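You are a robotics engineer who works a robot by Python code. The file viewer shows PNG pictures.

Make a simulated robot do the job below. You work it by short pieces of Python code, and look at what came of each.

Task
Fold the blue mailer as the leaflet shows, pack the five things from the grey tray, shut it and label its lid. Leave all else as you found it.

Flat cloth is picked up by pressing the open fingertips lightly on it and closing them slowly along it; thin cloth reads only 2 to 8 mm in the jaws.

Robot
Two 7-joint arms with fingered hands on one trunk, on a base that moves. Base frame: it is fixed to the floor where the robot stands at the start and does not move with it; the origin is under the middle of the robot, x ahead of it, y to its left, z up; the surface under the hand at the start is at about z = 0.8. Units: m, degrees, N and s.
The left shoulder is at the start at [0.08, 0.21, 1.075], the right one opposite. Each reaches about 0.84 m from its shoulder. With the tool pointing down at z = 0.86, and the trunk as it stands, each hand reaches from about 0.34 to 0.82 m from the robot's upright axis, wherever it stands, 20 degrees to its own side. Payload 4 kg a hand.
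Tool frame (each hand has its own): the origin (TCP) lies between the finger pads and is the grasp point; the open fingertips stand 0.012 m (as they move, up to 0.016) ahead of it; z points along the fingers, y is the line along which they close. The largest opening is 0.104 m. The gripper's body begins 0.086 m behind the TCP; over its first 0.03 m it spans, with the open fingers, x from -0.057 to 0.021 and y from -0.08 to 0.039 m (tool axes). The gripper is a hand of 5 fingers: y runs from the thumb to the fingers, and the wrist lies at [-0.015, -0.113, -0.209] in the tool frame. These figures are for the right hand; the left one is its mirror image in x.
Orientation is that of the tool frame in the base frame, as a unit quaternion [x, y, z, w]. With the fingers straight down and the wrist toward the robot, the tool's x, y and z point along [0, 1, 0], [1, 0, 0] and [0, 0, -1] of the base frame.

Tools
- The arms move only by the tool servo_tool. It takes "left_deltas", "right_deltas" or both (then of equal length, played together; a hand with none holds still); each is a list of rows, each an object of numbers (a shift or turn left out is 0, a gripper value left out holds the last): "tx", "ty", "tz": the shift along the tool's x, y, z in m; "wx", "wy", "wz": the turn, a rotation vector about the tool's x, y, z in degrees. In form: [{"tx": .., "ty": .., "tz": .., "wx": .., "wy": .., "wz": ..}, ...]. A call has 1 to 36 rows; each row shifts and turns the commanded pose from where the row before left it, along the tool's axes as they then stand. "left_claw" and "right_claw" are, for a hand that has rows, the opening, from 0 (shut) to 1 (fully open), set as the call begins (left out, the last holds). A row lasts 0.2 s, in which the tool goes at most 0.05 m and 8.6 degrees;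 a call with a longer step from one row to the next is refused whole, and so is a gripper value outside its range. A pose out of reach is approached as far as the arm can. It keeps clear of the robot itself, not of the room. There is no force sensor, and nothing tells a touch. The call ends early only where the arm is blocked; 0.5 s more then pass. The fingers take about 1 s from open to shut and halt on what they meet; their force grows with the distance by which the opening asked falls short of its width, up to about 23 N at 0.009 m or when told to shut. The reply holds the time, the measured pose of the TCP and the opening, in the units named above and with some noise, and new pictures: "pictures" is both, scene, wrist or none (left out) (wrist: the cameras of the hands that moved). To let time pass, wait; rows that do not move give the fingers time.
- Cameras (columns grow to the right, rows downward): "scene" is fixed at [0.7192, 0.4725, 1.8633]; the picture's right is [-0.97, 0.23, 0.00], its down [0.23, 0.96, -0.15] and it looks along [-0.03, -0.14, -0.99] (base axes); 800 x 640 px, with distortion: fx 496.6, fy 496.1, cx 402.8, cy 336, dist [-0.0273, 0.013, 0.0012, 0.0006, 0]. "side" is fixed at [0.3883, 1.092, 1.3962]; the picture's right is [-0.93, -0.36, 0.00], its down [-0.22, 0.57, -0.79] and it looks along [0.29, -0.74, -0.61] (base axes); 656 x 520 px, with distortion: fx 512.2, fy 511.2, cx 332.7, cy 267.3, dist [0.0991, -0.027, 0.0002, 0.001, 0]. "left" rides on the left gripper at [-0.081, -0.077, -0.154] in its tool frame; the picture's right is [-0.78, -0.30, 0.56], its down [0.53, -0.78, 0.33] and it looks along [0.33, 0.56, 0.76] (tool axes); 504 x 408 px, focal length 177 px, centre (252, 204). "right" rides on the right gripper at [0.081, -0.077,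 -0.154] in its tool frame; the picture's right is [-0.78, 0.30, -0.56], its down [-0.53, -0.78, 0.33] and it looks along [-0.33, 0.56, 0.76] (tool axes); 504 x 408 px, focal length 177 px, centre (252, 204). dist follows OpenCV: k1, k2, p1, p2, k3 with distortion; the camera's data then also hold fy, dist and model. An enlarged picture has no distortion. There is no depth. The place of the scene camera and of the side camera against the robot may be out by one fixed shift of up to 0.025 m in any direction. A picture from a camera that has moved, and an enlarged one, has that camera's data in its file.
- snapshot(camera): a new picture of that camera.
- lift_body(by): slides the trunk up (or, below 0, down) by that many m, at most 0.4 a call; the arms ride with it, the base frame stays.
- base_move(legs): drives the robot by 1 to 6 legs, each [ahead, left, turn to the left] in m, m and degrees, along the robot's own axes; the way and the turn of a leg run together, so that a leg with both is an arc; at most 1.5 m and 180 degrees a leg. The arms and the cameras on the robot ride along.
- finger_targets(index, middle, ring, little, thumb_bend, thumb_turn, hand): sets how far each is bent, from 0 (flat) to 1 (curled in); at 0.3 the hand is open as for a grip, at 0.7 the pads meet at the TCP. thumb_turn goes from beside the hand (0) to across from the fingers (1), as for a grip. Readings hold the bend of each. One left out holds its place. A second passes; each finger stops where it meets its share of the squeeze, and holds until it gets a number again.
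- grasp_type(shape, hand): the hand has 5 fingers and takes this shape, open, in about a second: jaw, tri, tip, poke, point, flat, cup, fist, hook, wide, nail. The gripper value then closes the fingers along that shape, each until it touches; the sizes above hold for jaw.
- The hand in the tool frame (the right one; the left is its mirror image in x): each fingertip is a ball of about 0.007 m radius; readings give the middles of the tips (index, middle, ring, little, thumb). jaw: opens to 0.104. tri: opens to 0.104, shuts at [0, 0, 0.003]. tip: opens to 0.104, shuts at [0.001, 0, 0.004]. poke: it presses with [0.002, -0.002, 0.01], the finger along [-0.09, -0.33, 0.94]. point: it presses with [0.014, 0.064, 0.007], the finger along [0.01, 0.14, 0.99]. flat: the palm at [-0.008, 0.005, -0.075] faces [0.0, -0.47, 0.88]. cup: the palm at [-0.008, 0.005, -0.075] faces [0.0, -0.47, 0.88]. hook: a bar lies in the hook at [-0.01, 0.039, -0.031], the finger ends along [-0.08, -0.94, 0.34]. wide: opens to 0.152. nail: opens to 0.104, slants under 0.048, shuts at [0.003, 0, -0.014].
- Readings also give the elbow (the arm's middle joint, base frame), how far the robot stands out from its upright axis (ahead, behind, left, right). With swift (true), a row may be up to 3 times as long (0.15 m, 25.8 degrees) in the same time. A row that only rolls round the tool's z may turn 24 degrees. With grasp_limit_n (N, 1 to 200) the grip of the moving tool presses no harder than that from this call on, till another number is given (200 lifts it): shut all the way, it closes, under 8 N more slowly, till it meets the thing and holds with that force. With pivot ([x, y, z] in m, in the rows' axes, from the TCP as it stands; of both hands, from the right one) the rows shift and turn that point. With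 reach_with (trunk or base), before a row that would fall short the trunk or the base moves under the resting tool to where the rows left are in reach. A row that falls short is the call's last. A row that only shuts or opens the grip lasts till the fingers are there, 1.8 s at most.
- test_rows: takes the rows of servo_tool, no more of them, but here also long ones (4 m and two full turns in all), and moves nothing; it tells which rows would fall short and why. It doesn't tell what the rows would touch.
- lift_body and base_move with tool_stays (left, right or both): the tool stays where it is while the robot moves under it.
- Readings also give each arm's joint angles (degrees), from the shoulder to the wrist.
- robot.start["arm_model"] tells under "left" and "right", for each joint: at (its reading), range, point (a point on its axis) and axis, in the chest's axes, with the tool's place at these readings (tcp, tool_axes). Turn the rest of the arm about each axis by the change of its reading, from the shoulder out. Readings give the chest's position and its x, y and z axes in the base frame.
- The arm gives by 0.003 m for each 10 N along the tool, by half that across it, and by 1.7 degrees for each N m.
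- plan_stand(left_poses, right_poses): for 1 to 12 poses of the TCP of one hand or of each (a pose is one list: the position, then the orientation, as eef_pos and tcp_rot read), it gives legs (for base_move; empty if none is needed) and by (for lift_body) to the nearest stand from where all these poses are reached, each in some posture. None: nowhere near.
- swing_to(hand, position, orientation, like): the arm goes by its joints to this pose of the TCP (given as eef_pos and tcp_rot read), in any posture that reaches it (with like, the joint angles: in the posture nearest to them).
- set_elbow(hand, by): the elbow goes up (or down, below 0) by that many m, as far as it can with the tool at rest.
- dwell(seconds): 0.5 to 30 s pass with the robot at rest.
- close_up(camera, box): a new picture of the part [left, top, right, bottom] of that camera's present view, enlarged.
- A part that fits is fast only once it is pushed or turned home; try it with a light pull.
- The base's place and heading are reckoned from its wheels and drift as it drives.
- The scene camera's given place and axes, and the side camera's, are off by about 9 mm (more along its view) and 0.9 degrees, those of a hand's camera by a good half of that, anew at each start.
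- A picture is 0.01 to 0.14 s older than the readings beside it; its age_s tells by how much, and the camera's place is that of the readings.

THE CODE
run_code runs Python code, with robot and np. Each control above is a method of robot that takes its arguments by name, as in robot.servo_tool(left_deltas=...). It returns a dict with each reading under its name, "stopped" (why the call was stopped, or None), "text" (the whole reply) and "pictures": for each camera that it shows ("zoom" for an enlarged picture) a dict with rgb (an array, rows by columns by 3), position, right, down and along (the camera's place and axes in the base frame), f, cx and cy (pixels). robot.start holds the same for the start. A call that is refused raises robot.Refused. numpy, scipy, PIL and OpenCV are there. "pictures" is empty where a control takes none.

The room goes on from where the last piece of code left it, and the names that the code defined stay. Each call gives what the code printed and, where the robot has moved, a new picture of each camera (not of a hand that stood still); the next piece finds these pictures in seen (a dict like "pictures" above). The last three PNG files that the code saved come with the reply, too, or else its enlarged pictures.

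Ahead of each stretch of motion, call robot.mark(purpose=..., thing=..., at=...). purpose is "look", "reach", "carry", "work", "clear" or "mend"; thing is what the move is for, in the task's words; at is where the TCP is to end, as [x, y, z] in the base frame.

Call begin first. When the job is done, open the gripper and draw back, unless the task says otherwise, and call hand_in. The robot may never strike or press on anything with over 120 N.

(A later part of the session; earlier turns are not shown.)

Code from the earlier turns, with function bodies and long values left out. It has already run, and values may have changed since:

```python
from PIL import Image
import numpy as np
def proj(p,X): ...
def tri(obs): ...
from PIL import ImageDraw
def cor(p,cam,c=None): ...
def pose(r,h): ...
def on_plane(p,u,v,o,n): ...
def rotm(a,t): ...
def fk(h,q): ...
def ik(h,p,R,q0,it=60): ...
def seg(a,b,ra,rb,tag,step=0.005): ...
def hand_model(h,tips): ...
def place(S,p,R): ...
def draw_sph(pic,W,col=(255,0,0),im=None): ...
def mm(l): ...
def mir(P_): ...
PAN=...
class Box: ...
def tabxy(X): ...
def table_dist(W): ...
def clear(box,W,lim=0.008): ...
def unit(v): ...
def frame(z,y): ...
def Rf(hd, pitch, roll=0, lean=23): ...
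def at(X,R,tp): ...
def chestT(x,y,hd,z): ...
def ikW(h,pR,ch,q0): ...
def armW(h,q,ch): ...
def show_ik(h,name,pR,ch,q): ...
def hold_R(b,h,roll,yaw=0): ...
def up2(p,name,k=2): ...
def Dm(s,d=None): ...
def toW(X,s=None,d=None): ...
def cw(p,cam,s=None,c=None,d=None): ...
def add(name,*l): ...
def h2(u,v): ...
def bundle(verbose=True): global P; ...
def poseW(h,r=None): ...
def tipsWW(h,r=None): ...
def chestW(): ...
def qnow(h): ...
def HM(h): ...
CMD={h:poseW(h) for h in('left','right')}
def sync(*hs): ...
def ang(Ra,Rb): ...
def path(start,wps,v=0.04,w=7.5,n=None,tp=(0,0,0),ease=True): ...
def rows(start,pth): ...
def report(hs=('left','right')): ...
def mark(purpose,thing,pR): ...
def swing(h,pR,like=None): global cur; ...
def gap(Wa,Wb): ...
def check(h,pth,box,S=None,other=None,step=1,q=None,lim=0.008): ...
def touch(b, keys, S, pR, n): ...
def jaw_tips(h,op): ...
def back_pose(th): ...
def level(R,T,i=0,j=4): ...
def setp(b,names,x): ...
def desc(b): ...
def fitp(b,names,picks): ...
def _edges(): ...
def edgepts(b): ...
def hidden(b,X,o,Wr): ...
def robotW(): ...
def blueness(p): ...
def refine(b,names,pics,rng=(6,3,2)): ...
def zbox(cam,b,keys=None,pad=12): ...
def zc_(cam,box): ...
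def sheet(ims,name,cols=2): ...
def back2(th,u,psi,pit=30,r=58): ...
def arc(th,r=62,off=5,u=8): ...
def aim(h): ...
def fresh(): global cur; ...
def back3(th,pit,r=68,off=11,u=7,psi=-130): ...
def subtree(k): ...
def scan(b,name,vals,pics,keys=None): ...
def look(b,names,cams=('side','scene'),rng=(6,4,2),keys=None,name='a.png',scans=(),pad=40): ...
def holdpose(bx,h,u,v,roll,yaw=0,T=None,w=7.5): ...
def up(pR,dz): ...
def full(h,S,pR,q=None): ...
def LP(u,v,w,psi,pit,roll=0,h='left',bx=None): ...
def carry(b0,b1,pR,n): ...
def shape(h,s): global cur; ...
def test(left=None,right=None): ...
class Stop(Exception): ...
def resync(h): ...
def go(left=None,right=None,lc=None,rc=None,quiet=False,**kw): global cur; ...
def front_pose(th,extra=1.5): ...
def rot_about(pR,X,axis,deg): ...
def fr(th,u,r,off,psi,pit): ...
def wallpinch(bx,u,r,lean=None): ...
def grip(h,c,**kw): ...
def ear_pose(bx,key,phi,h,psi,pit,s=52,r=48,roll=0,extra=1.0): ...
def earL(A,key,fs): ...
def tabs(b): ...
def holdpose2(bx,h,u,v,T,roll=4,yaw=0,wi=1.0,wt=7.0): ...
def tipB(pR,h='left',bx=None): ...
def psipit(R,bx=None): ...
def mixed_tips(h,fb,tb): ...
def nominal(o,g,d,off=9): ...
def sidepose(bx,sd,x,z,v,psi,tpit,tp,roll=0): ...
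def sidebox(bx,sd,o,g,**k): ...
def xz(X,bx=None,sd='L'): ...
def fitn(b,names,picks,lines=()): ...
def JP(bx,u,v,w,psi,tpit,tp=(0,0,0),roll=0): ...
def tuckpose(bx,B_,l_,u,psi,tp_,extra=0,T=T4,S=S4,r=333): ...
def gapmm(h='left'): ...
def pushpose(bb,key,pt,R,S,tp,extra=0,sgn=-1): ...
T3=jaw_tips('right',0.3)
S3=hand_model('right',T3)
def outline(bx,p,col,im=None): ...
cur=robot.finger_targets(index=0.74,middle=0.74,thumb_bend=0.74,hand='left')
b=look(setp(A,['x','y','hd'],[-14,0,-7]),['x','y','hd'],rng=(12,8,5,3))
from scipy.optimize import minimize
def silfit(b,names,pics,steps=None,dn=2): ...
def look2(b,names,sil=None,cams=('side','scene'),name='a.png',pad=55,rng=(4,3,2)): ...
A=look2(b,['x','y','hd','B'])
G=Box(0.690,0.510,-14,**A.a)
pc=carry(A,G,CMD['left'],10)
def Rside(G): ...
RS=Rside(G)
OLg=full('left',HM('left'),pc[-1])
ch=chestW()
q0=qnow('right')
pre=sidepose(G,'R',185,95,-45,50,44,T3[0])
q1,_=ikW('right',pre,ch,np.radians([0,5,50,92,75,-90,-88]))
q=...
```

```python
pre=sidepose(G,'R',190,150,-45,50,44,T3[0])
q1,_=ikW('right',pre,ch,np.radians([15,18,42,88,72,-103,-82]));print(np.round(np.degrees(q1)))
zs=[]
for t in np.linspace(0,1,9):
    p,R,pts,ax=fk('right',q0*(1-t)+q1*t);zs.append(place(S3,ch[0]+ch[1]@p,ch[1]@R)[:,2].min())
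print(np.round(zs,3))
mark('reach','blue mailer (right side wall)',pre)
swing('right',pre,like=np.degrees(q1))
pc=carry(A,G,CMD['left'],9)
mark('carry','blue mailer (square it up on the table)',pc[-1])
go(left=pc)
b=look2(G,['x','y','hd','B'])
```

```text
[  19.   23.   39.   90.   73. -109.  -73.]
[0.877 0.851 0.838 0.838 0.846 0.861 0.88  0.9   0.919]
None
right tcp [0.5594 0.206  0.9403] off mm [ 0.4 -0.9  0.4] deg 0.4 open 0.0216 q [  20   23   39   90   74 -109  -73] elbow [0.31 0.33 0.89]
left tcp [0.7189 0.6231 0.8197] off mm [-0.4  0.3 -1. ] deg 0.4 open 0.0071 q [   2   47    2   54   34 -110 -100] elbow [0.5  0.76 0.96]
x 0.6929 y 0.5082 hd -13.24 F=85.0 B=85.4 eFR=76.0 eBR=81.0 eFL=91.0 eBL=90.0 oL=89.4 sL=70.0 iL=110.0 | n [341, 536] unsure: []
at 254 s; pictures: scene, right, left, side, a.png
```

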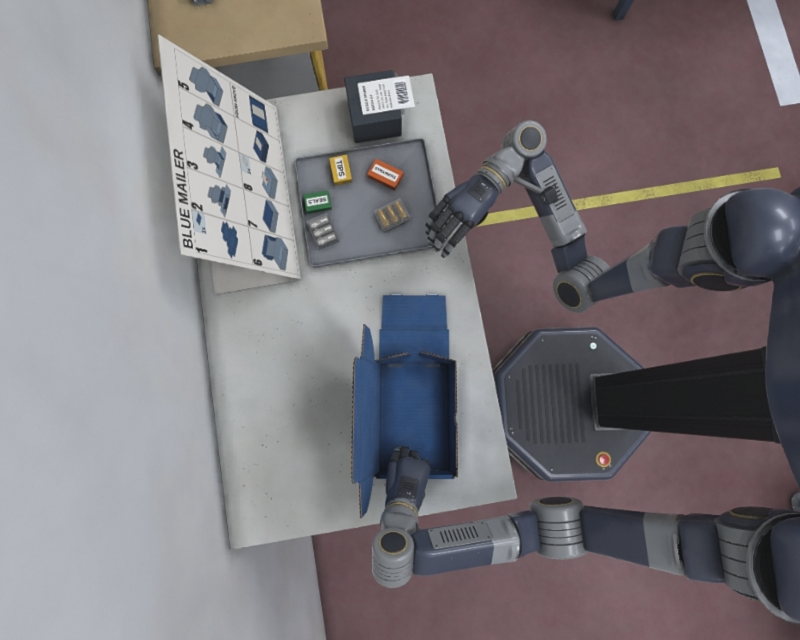

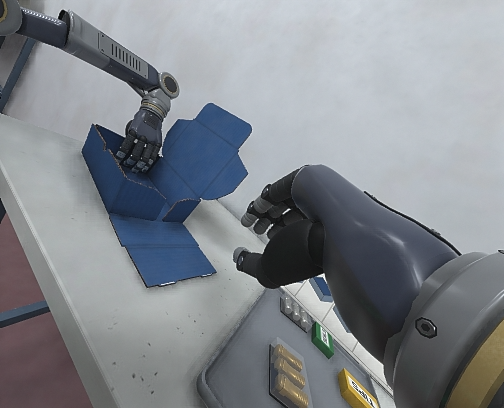

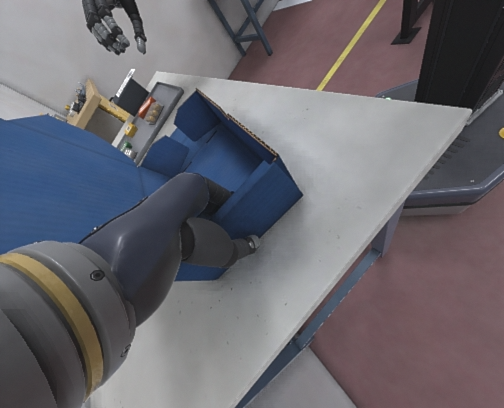

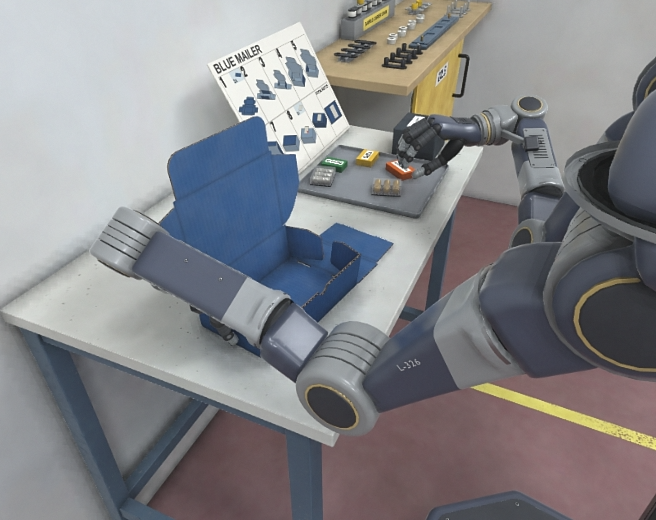

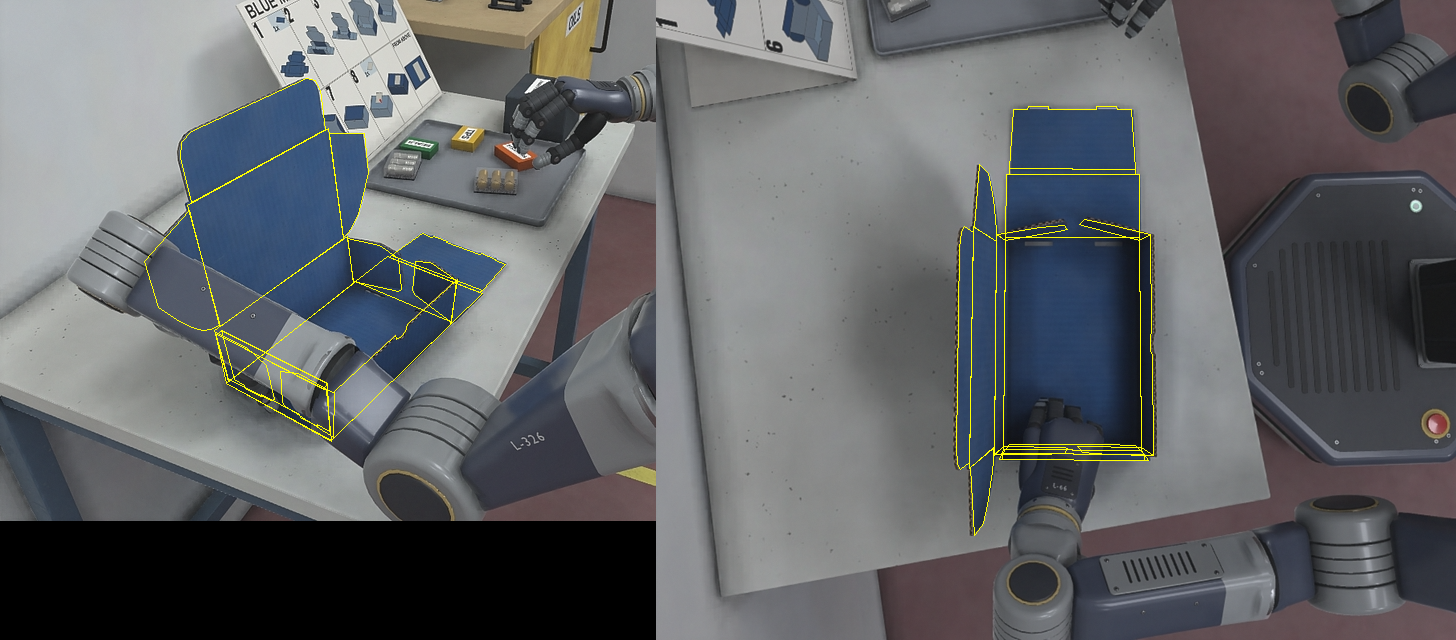

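```python
A=b;l0=CMD['left'];PIVL=A.W(-117,0,0);ax_v=A.R[:,1]
def tiltL(deg): return rot_about(l0,PIVL,ax_v,-deg)
print(psipit(l0[1]),psipit(tiltL(21)[1]),np.round(A.B(tiltL(21)[0]),1))
pl=[tiltL(d) for d in 21*np.array([.08,.24,.42,.6,.78,.93,1])]
ins0=sidepose(A,'R',178,50,-40,52,44,T3[0])
pr=path(CMD['right'],[ins0],v=.025,tp=T3[0])
check('left',pl,None,HM('left'),step=3)
if test(left=pl,right=pr+[pr[-1]]*(len(pl)-len(pr))):
    mark('reach','blue mailer (right side wall; tip the box to lift its flap)',ins0)
    go(left=pl,right=pr,rc=0.3)
    a=zc_('scene',[340,240,500,400]);c=zc_('side',[290,150,440,300]);d=zc_('right',[80,120,300,340])
    sheet([a['rgb'],c['rgb'],d['rgb']],'b.png',cols=3)
```

```text
(np.float64(-103.7), np.float64(69.0)) (np.float64(-97.4), np.float64(48.3)) [-124.9   -0.6   19.4]
0 [   3   48    1   52   36 -110 -100]   
3 [   9   48    0   47   47 -109 -105]   
6 [  13   49   -3   41   56 -108 -109]  thumb-table:6.8 
every row is in reach
left tcp [0.7198 0.6292 0.8182] off mm [-1.2 -0.8 -1. ] deg 0.2 open 0.0064 q [   8   48   10   43   45 -112 -111] elbow [0.51 0.77 0.96]
right tcp [0.5749 0.2148 0.8394] off mm [ 0.7  1.3 -0.5] deg 0.3 open 0.0314 q [  20   20   37   73   71 -105  -92] elbow [0.3  0.34 0.89]
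at 255 s; pictures: scene, right, left, side, b.png
```

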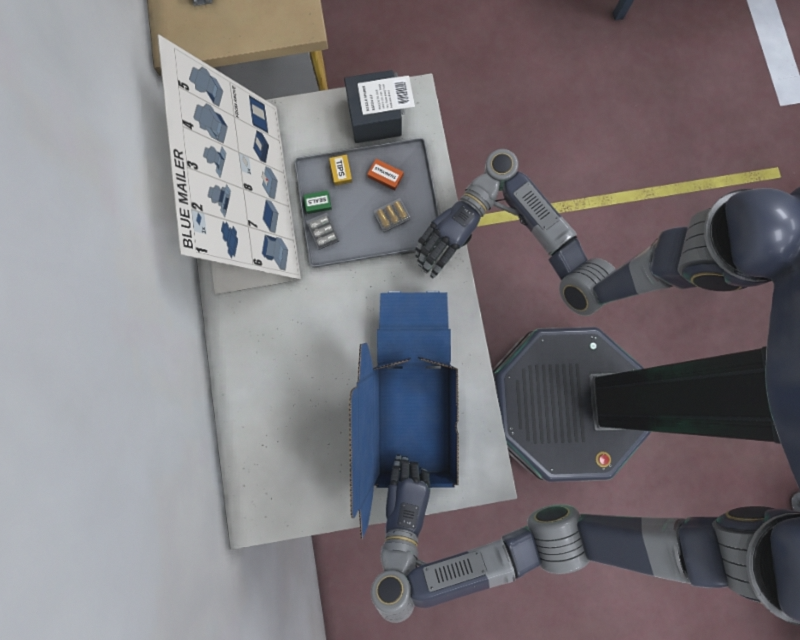

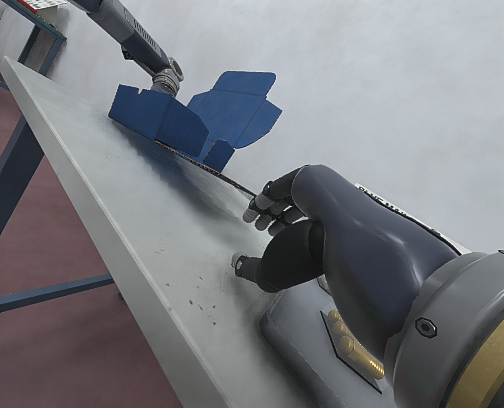

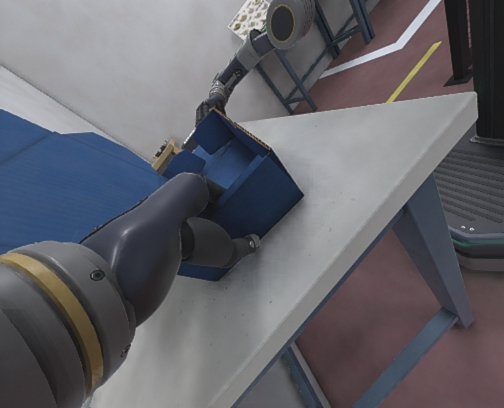

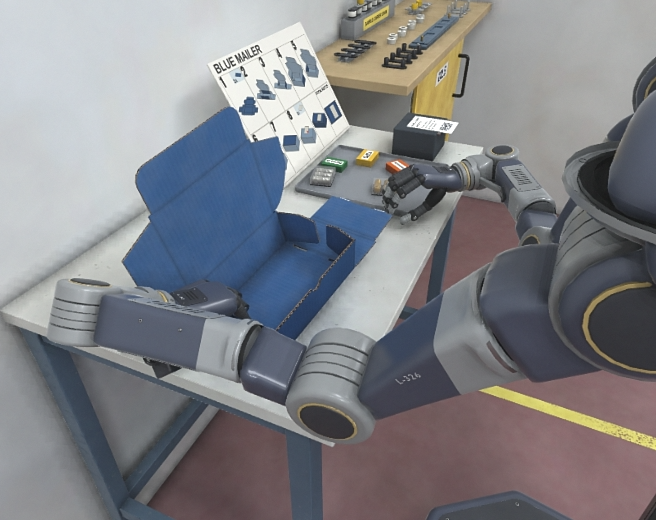

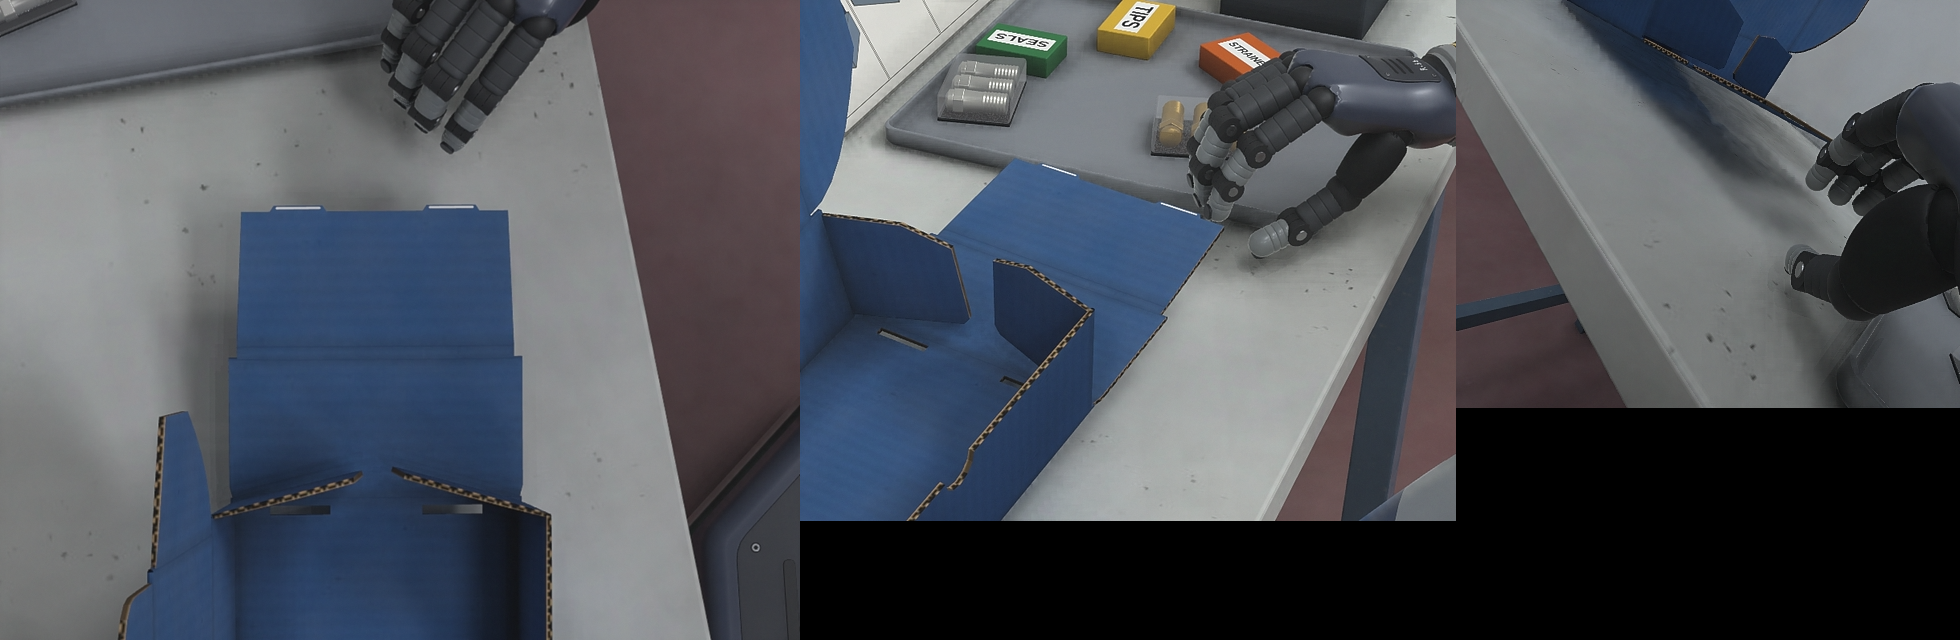

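```python
for nm,pa_,pc_ in[('front tip',(508,211),(1225-800,227)),('back tip',(241,212),(1016-800,158)),('front H1',(522,357),(1167-800,317))]:
    X,r=tri([(a,*pa_),(c,*pc_)]);print(nm,xz(X,A,'R'),r)
print([xz(t,A,'R') for t in tipsWW('right')])
W=place(HM('right'),*poseW('right'));W=W[np.isin(W[:,4],[0,8])];print([(tuple(xz(w[:3],A,'R')[:2])) for w in W[::2]])
```

```text
front tip [136.   71.2 -67.3] [0.0001, 0.0001]
back tip [135.1  71.   69.3] [0.0, 0.0]
front H1 [ 62.7  56.2 -74.8] [0.0001, 0.0001]
[array([178.1,  51.8, -40.7]), array([189. ,  52.4, -27.8]), array([201.8,  55.2, -16.2]), array([216.5,  64.3,  -7.7]), array([207.5,  18.9, -56.4])]
[(np.float64(218.3), np.float64(115.2)), (np.float64(212.3), np.float64(109.3)), (np.float64(206.4), np.float64(103.4)), (np.float64(200.4), np.float64(97.5)), (np.float64(194.5), np.float64(91.7)), (np.float64(191.5), np.float64(88.7)), (np.float64(187.5), np.float64(80.0)), (np.float64(183.4), np.float64(71.3)), (np.float64(181.4), np.float64(67.0)), (np.float64(180.1), np.float64(60.9)), (np.float64(178.7), np.float64(54.8))]
at 255 s; pictures: none, as the robot has not moved
```

```python
pl=[tiltL(d) for d in(22.5,25,27.5,29)]
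check('left',pl[-1:],None,HM('left'),lim=.012);print(test(left=pl))
T3=jaw_tips('right',0.3)
def prof(p,op):
    W=place(hand_model('right',jaw_tips('right',op)),*p);o=[]
    for tg in(0,1):
        w=W[W[:,4]==tg];o.append([tuple(float(x) for x in np.round(xz(v[:3],A,'R')[:2])) for v in w[[0,len(w)//3,2*len(w)//3,-1]]])
    return o
for w in[(150,50,-40,54,32),(106,50,-38,56,32)]:
    p=sidepose(A,'R',*w,T3[0]);print(prof(p,.3),xz(p[0]+p[1]@T3[4],A,'R'));check('right',[p],None,S3,lim=.03)
```

```text
0 [  11   51   11   33   50 -111 -116]  thumb-table:5.4 
every row is in reach
True
[[(203.0, 102.0), (188.0, 87.0), (176.0, 75.0), (160.0, 60.0)], [(216.0, 108.0), (190.0, 93.0), (168.0, 70.0), (160.0, 50.0)]] [174.   11.4 -50. ]
0 [  17   18   37   65   82 -104  -99]  thumb-table:4.9 wrist-table:26.4 
[[(161.0, 102.0), (145.0, 87.0), (132.0, 75.0), (116.0, 60.0)], [(173.0, 108.0), (147.0, 93.0), (124.0, 70.0), (115.0, 50.0)]] [130.4  11.4 -47.2]
0 [ 10  14  37  69  85 -99 -99]  thumb-table:4.9 wrist-table:22.6
at 255 s; pictures: scene, side
```

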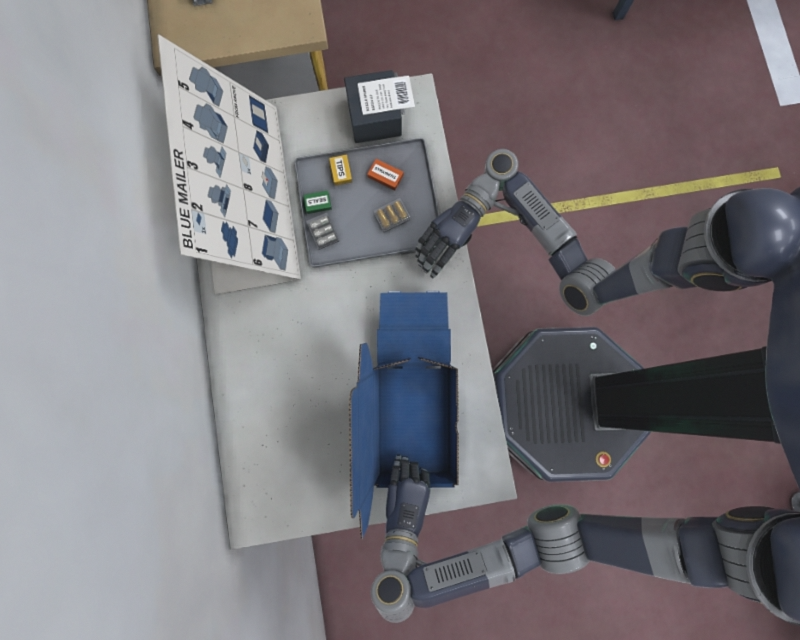

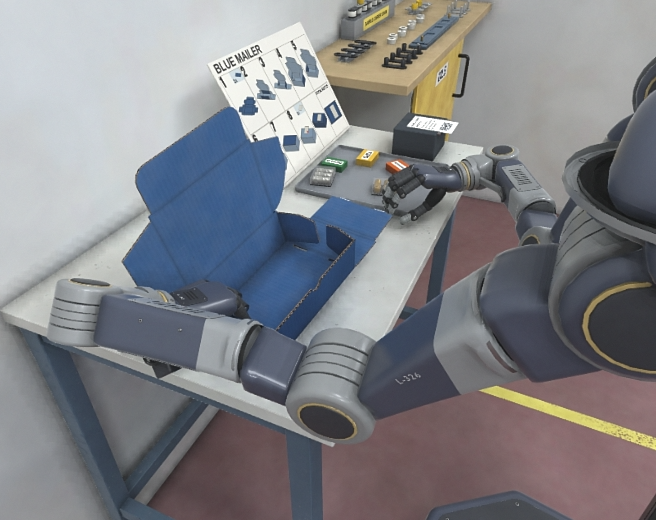

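```python
pl=[tiltL(d) for d in(22.5,25,27,28)]
pr=path(CMD['right'],[sidepose(A,'R',155,54,-40,54,34,T3[0]),sidepose(A,'R',98,56,-36,58,33,T3[0])],v=[.01,.02],w=5,tp=T3[0])
print(len(pr))
go(left=pl,right=pr)
a=zc_('scene',[340,240,500,400]);c=zc_('side',[290,150,440,300]);d=zc_('right',[120,90,330,300])
sheet([a['rgb'],c['rgb'],d['rgb']],'b.png',cols=3)
```

```text
7
left tcp [0.7217 0.6301 0.8172] off mm [ 0.2 -2.2 -0.9] deg 0.2 open 0.0063 q [  10   50   12   36   48 -112 -115] elbow [0.51 0.78 0.96]
right tcp [0.5997 0.2915 0.8419] off mm [-0.4  0.5 -0.3] deg 0.2 open 0.0314 q [   9   15   36   70   84 -100  -97] elbow [0.28 0.37 0.88]
at 257 s; pictures: scene, right, left, side, b.png
```

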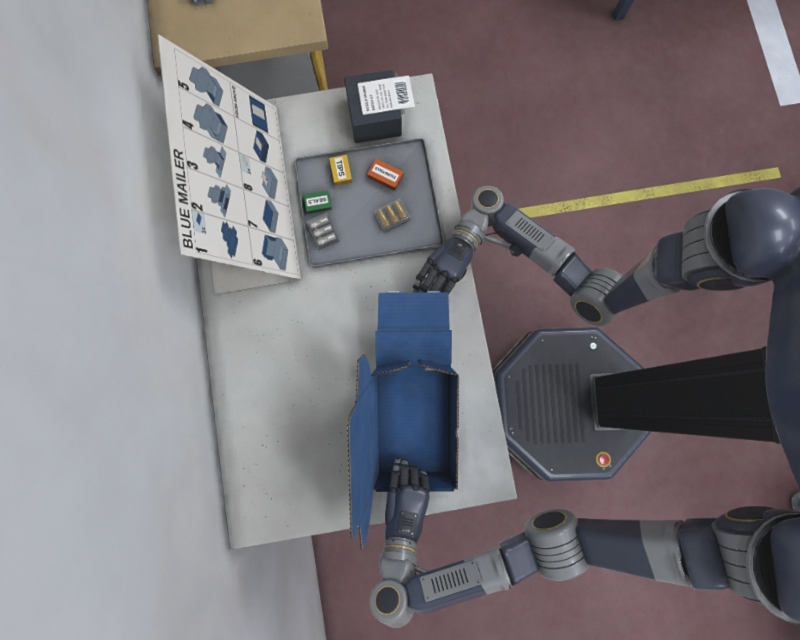

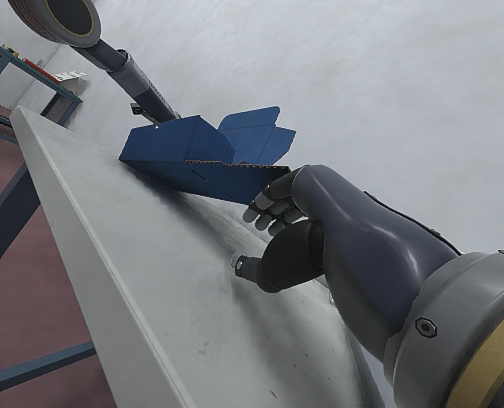

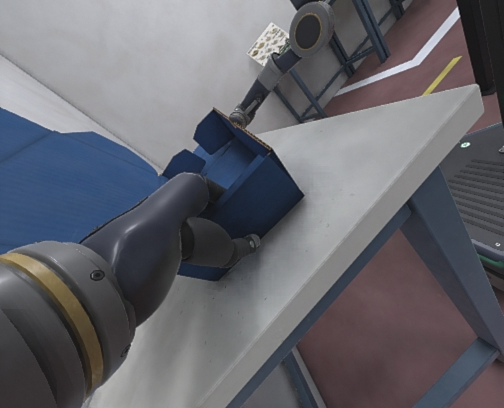

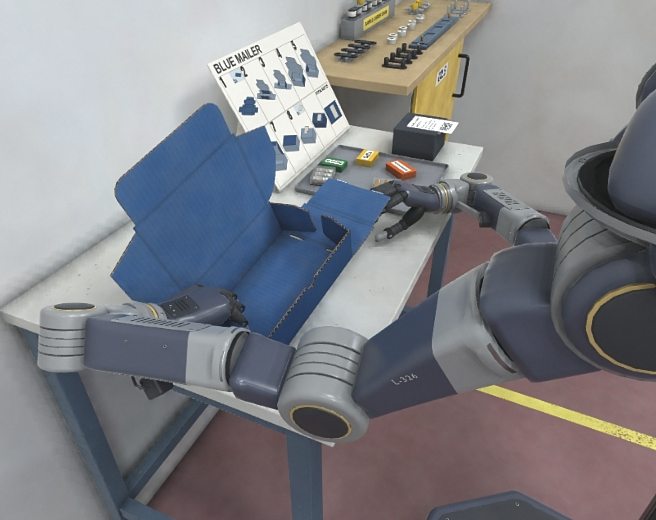

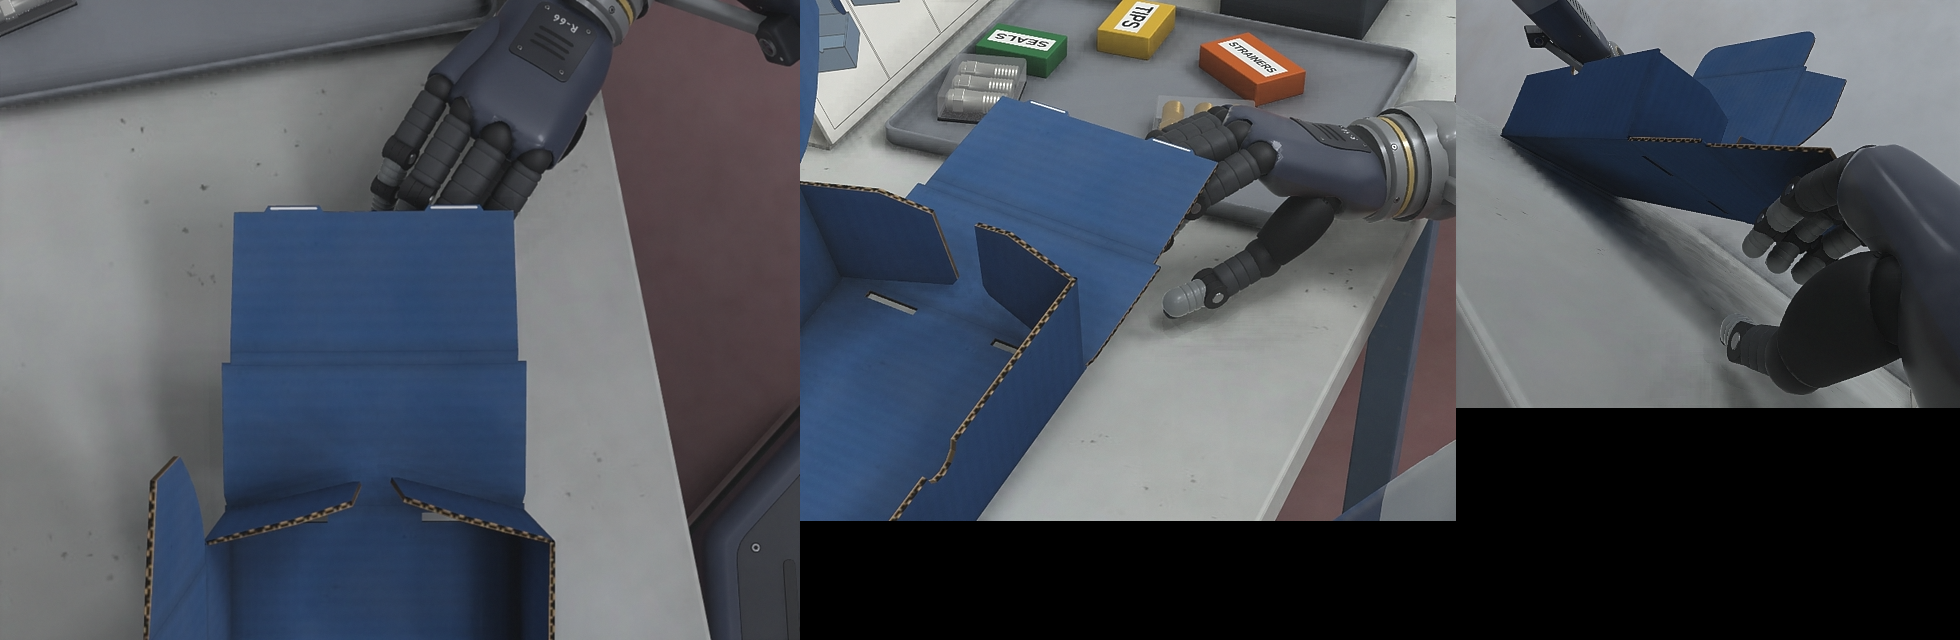

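```python
pl=[tiltL(d) for d in(26,21,16,11,7,4)]+[up(tiltL(3),-0.004),up(tiltL(3),-0.007)]
pr=path(CMD['right'],[sidepose(A,'R',80,78,-32,63,36,T3[0])],n=8,tp=T3[0])
mark('work','blue mailer (fold the right side wall up)',pr[-1])
go(left=pl,right=pr)
b=look2(sidebox(A,'R',42,12),['x','y','hd','oR','iR'],sil=['x','y','hd','oR'])
print([xz(t,b,'R') for t in tipsWW('right')],[xz(t,b) for t in tipsWW('left')])
```

```text
left tcp [0.7212 0.6235 0.8203] off mm [ 1.7 -0.3  6.6] deg 1.1 open 0.0073 q [   2   47    5   52   35 -110 -102] elbow [0.5  0.76 0.96]
right tcp [0.6084 0.3065 0.8649] off mm [-0.8  0.1 -0.3] deg 0.4 open 0.0315 q [   8   18   34   73   81 -101  -91] elbow [0.29 0.36 0.88]
x 0.6982 y 0.5197 hd -12.04 F=85.0 B=85.4 eFR=76.0 eBR=81.0 oR=27.9 sR=6.0 iR=-0.1 eFL=91.0 eBL=90.0 oL=89.4 sL=70.0 iL=110.0 | n [37, 389] unsure: ['oR', 'iR']
[array([ 93.6,  79.8, -40.5]), array([102.5,  78.9, -25.5]), array([113.2,  82.5, -12.6]), array([127.3,  90.6,  -2.2]), array([121. ,  42.7, -48.9])] [array([-21.1,  13.8, -10.5]), array([-21.1,  18.6,  10.1]), array([-47.8,  17.5,  21.1]), array([-61.4,  34.7,  33.4]), array([-2.5, 16. ,  0.5])]
at 259 s; pictures: scene, right, left, side, a.png
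```

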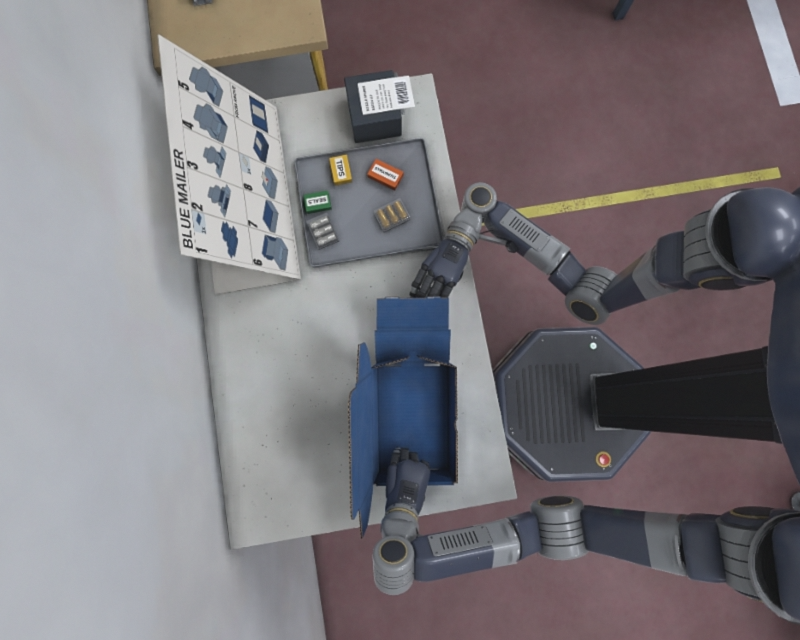

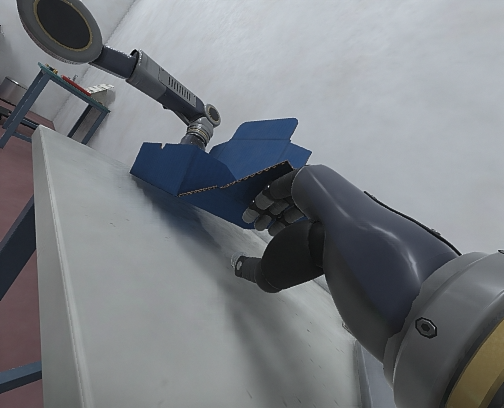

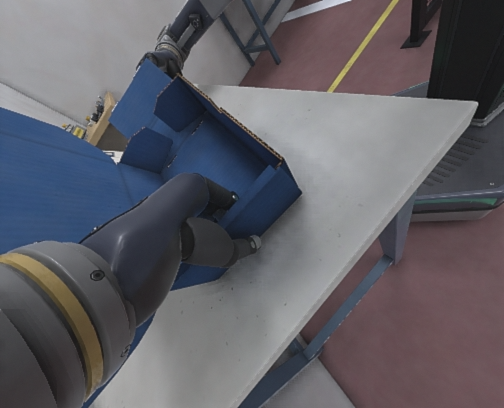

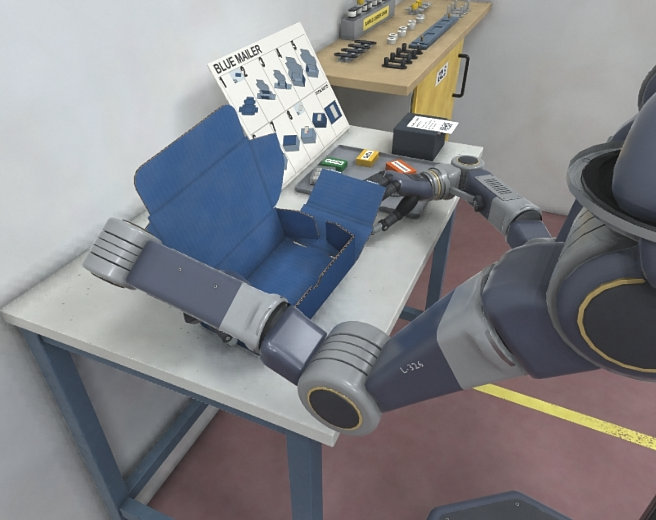

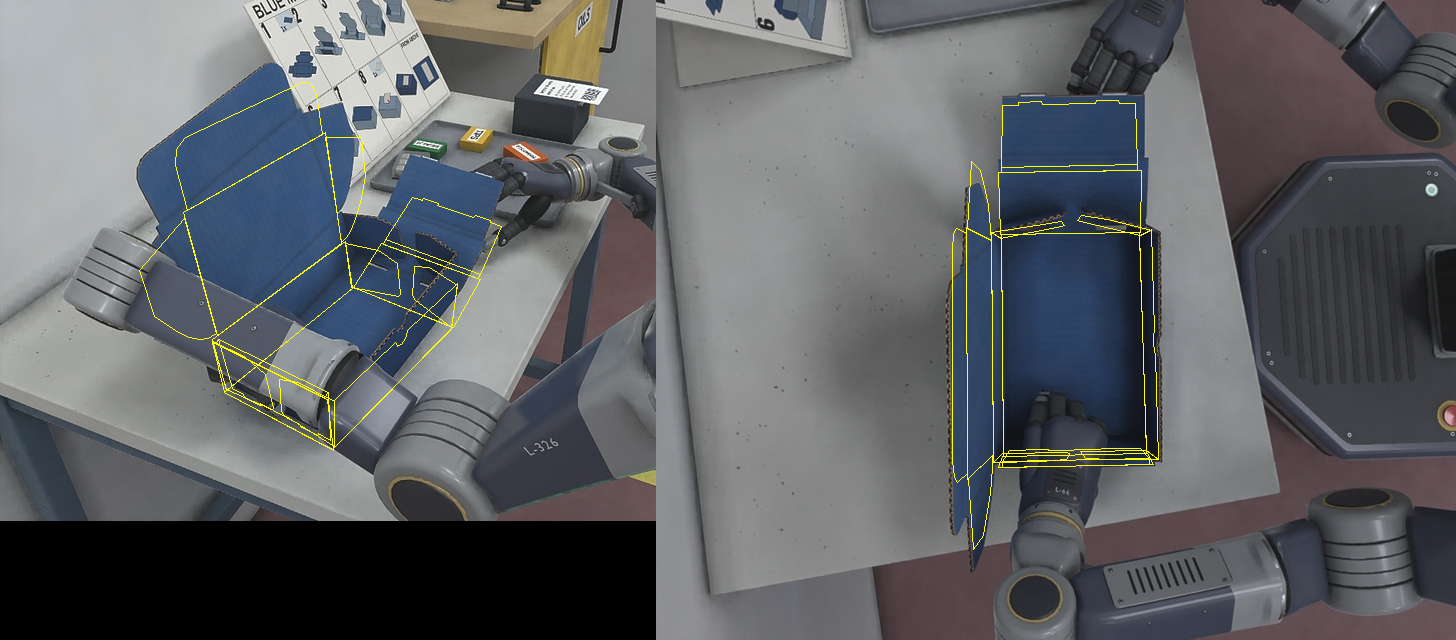

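```python
X,r=tri([(PICS[1],504,231),(PICS[0],456,251)]);q_=A.B(X);print(np.round(q_,1),r,'tilt',np.degrees(np.arctan2(q_[2],q_[0]+117)-np.arctan2(71.2,229.5)))
X,r=tri([(PICS[1],489,95),(PICS[0],503,182)]);print(xz(X,A,'R'),r)
print([xz(t,A) for t in tipsWW('left')],cur['left_bend'])
TL=np.array(cur['left_fingertips'])
for d_ in(-8,-14):
    p=up(tiltL(d_),-0.006);T_=TL.copy();T_[2]=jaw_tips('left',1)[2];print(d_,psipit(p[1]),[xz(p[0]+p[1]@t) for t in T_]);check('left',[p],A,hand_model('left',T_),lim=.004)
```

```text
[ 95.6 -78.5 120.7] [0.0014, 0.0014] tilt 12.349908960579306
[107.7 143.1 -63.4] [0.0013, 0.0013]
[array([ -9. ,  13.8, -10. ]), array([-8.6, 18.6, 10.6]), array([-35. ,  17.5,  22.2]), array([-48.3,  34.7,  34.8]), array([ 9.9, 16. ,  0.6])] [0.63, 0.71, 0.51, 0.45, 0.73, 1.0]
-8 (np.float64(-111.6), np.float64(76.6)) [array([-11.8,   5.9, -11.7]), array([-12.3,  10.4,   8.9]), array([-65.4,   2.2,  12.4]), array([-54.4,  17.8,  33.4]), array([ 6.3, 11.9, -1.1])]
0 [   0   48   -2   54   29 -109  -96]  ring-base:-6.5 ring-table:-3.5 thumb-oL:-3.4 itip-iL:-2.9 itip-base:-2.8 middle-iL:-2.4 thumb-sL:-2.1 
-14 (np.float64(-127.3), np.float64(81.9)) [array([-13.1,   4.5, -11.7]), array([-14.1,   9. ,   8.9]), array([-66.1,  -4.8,  12.4]), array([-56.7,  11.9,  33.4]), array([ 4.2, 12.3, -1.1])]
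0 [  -2   48   -4   55   25 -109  -94]  thumb-oL:-10.7 ring-table:-10.5 thumb-sL:-10.2 ring-base:-7.5 thumb-iL:-5.5 itip-base:-4.2 itip-iL:-1.6
at 259 s; pictures: none, as the robot has not moved
```

```python
pl=[up(tiltL(d),z) for d,z in[(1,-.0065),(-3,-.0055),(-7,-.0045),(-10,-.004),(-11,-.0035)]]
go(left=pl)
X=None
b=look2(sidebox(A,'R',46,14),['x','y','hd','oR','iR'],sil=['x','y','hd','oR'])
print([xz(t,b,'R') for t in tipsWW('right')],[xz(t,b) for t in tipsWW('left')])
```

```text
left tcp [0.7197 0.6176 0.8207] off mm [ 1.4 -1.3  3.8] deg 1.4 open 0.0077 q [  -2   48   -1   56   27 -110  -96] elbow [0.5  0.74 0.96]
x 0.6948 y 0.5068 hd -12.43 F=85.0 B=85.4 eFR=76.0 eBR=81.0 oR=44.9 sR=7.0 iR=11.2 eFL=91.0 eBL=90.0 oL=89.4 sL=70.0 iL=110.0 | n [361, 512] unsure: []
[array([ 81.4,  79.2, -37.1]), array([ 88.4,  80.5, -23.7]), array([ 99.7,  82.9, -10.1]), array([113.7,  91. ,   0.4]), array([107.8,  43.1, -46.4])] [array([-11.5,  11.9, -10.2]), array([-13.1,  16.6,  10.1]), array([-37.8,   9.7,  22.5]), array([-56.3,  22.6,  33.2]), array([ 7.2, 17. ,  0.6])]
at 261 s; pictures: scene, left, side, a.png
```

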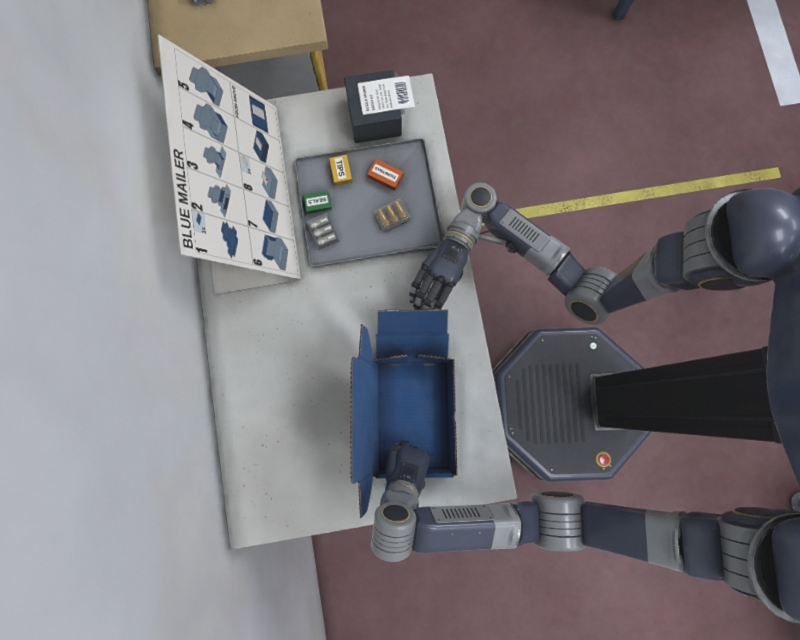

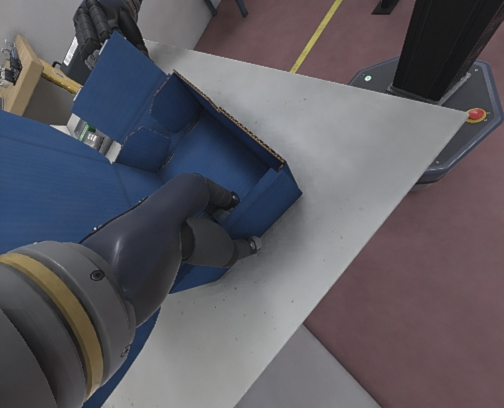

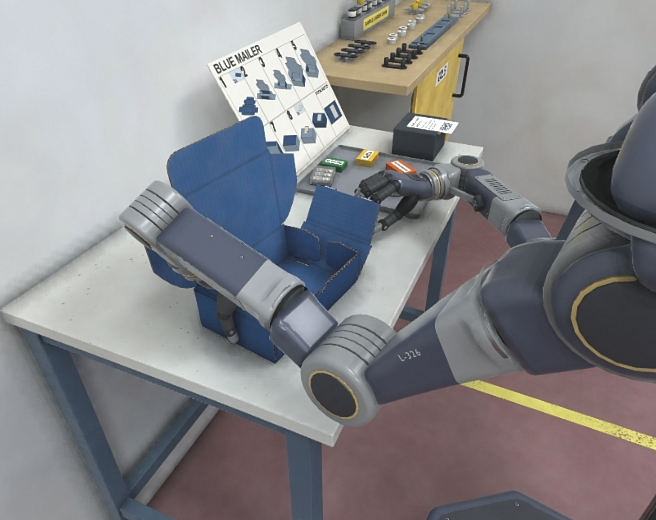

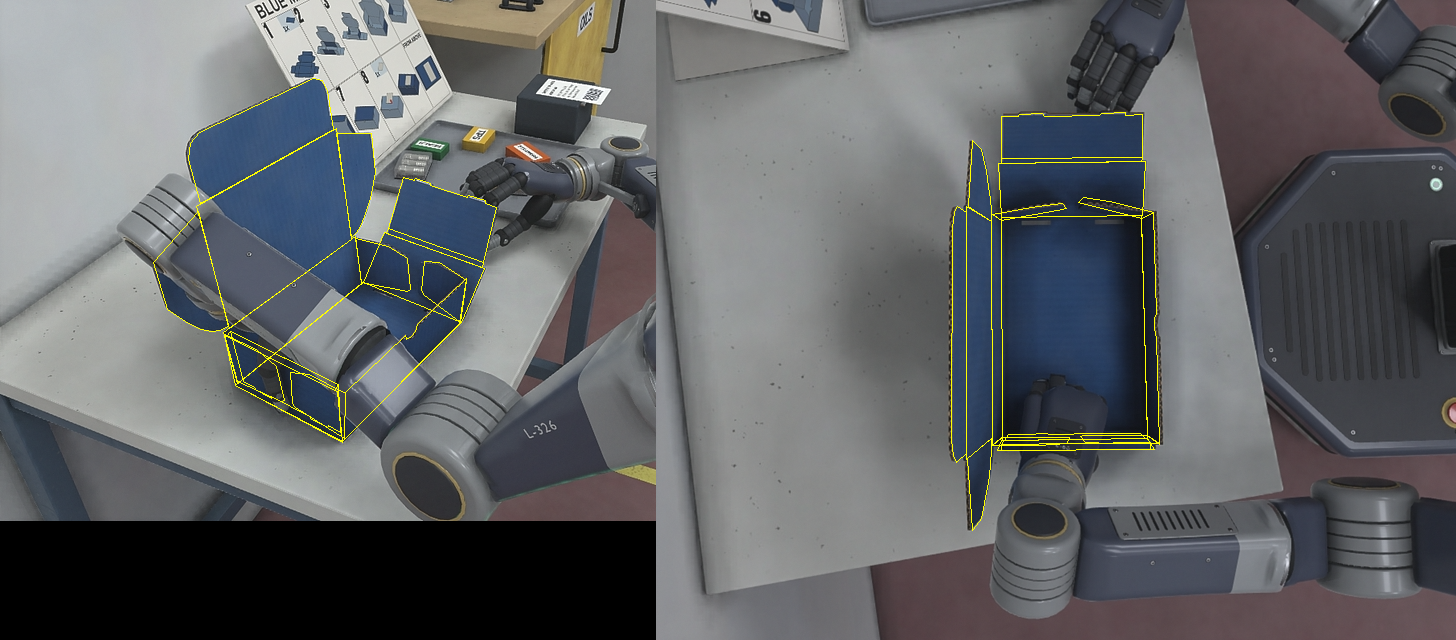

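```python
import inspect
print(desc(b) if callable(desc) else None)
```

```text
x 0.6948 y 0.5068 hd -12.43 F=85.0 B=85.4 eFR=76.0 eBR=81.0 oR=44.9 sR=7.0 iR=11.2 eFL=91.0 eBL=90.0 oL=89.4 sL=70.0 iL=110.0
at 261 s; pictures: none, as the robot has not moved
```

```python
A=b
from PIL import Image
ims=[]
for c in ['scene','side','left','right']:
    r=robot.snapshot(camera=c); ims.append(r['pictures'][c]['rgb'])
Image.fromarray(ims[0]).save('s0.png')
pics=[zbox(c,A,None,pad=55) for c in ('side','scene')]
sheet([p['rgb'] for p in pics],'a.png')
sheet([ims[2],ims[3]],'b.png')
print({k:v for k,v in cur.items() if k not in('pictures','text')})
```

```text
{'stopped': None, 't': 260.8, 'left_eef_pos': [0.7265, 0.6231, 0.8207], 'left_tcp_rot': [0.966, -0.236, 0.009, -0.102], 'left_opening': 0.0077, 'left_shape': 'fingers', 'left_bend': [0.64, 0.71, 0.51, 0.45, 0.73, 1.0], 'left_fingertips': [[-0.0077, 0.0127, 0.0053], [0.0121, 0.0081, 0.0008], [0.0306, 0.0297, 0.0028], [0.0453, 0.0418, -0.0133], [-0.0022, -0.0087, 0.0043]], 'left_joint angles': [-1.5, 47.8, -1.0, 55.9, 26.7, -109.7, -95.6], 'left_elbow': [0.4955, 0.741, 0.959], 'right_eef_pos': [0.6153, 0.3123, 0.8653], 'right_tcp_rot': [0.31, 0.835, 0.427, 0.155], 'right_opening': 0.0316, 'right_shape': 'jaw', 'right_bend': [0.59, 0.58, 0.58, 0.58, 0.57, 1.0], 'right_fingertips': [[0.0045, 0.0219, 0.0044], [-0.0106, 0.0231, 0.0037], [-0.0279, 0.0231, -0.0007], [-0.0437, 0.0253, -0.0115], [0.0001, -0.0235, 0.0032]], 'right_joint angles': [8.1, 18.4, 34.1, 73.3, 80.7, -101.4, -90.8], 'right_elbow': [0.2898, 0.3595, 0.8848], "left joints allow a turn about the tool's z of": [70.0, -250.0], 'trunk travel left (down, up)': [-0.549, 0.291], 'robot x, y, heading': [0.1737, 0.597, -11.2], 'stands out': [0.621, 0.27, 0.276, 0.457],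 'chest position': [0.1759, 0.5984, 1.1737], 'chest axes': [[0.9807, -0.1956, -0.0015], [0.1956, 0.9807, 0.0003], [0.0014, -0.0006, 1.0]]}
at 261 s; pictures: s0.png, a.png, b.png
```

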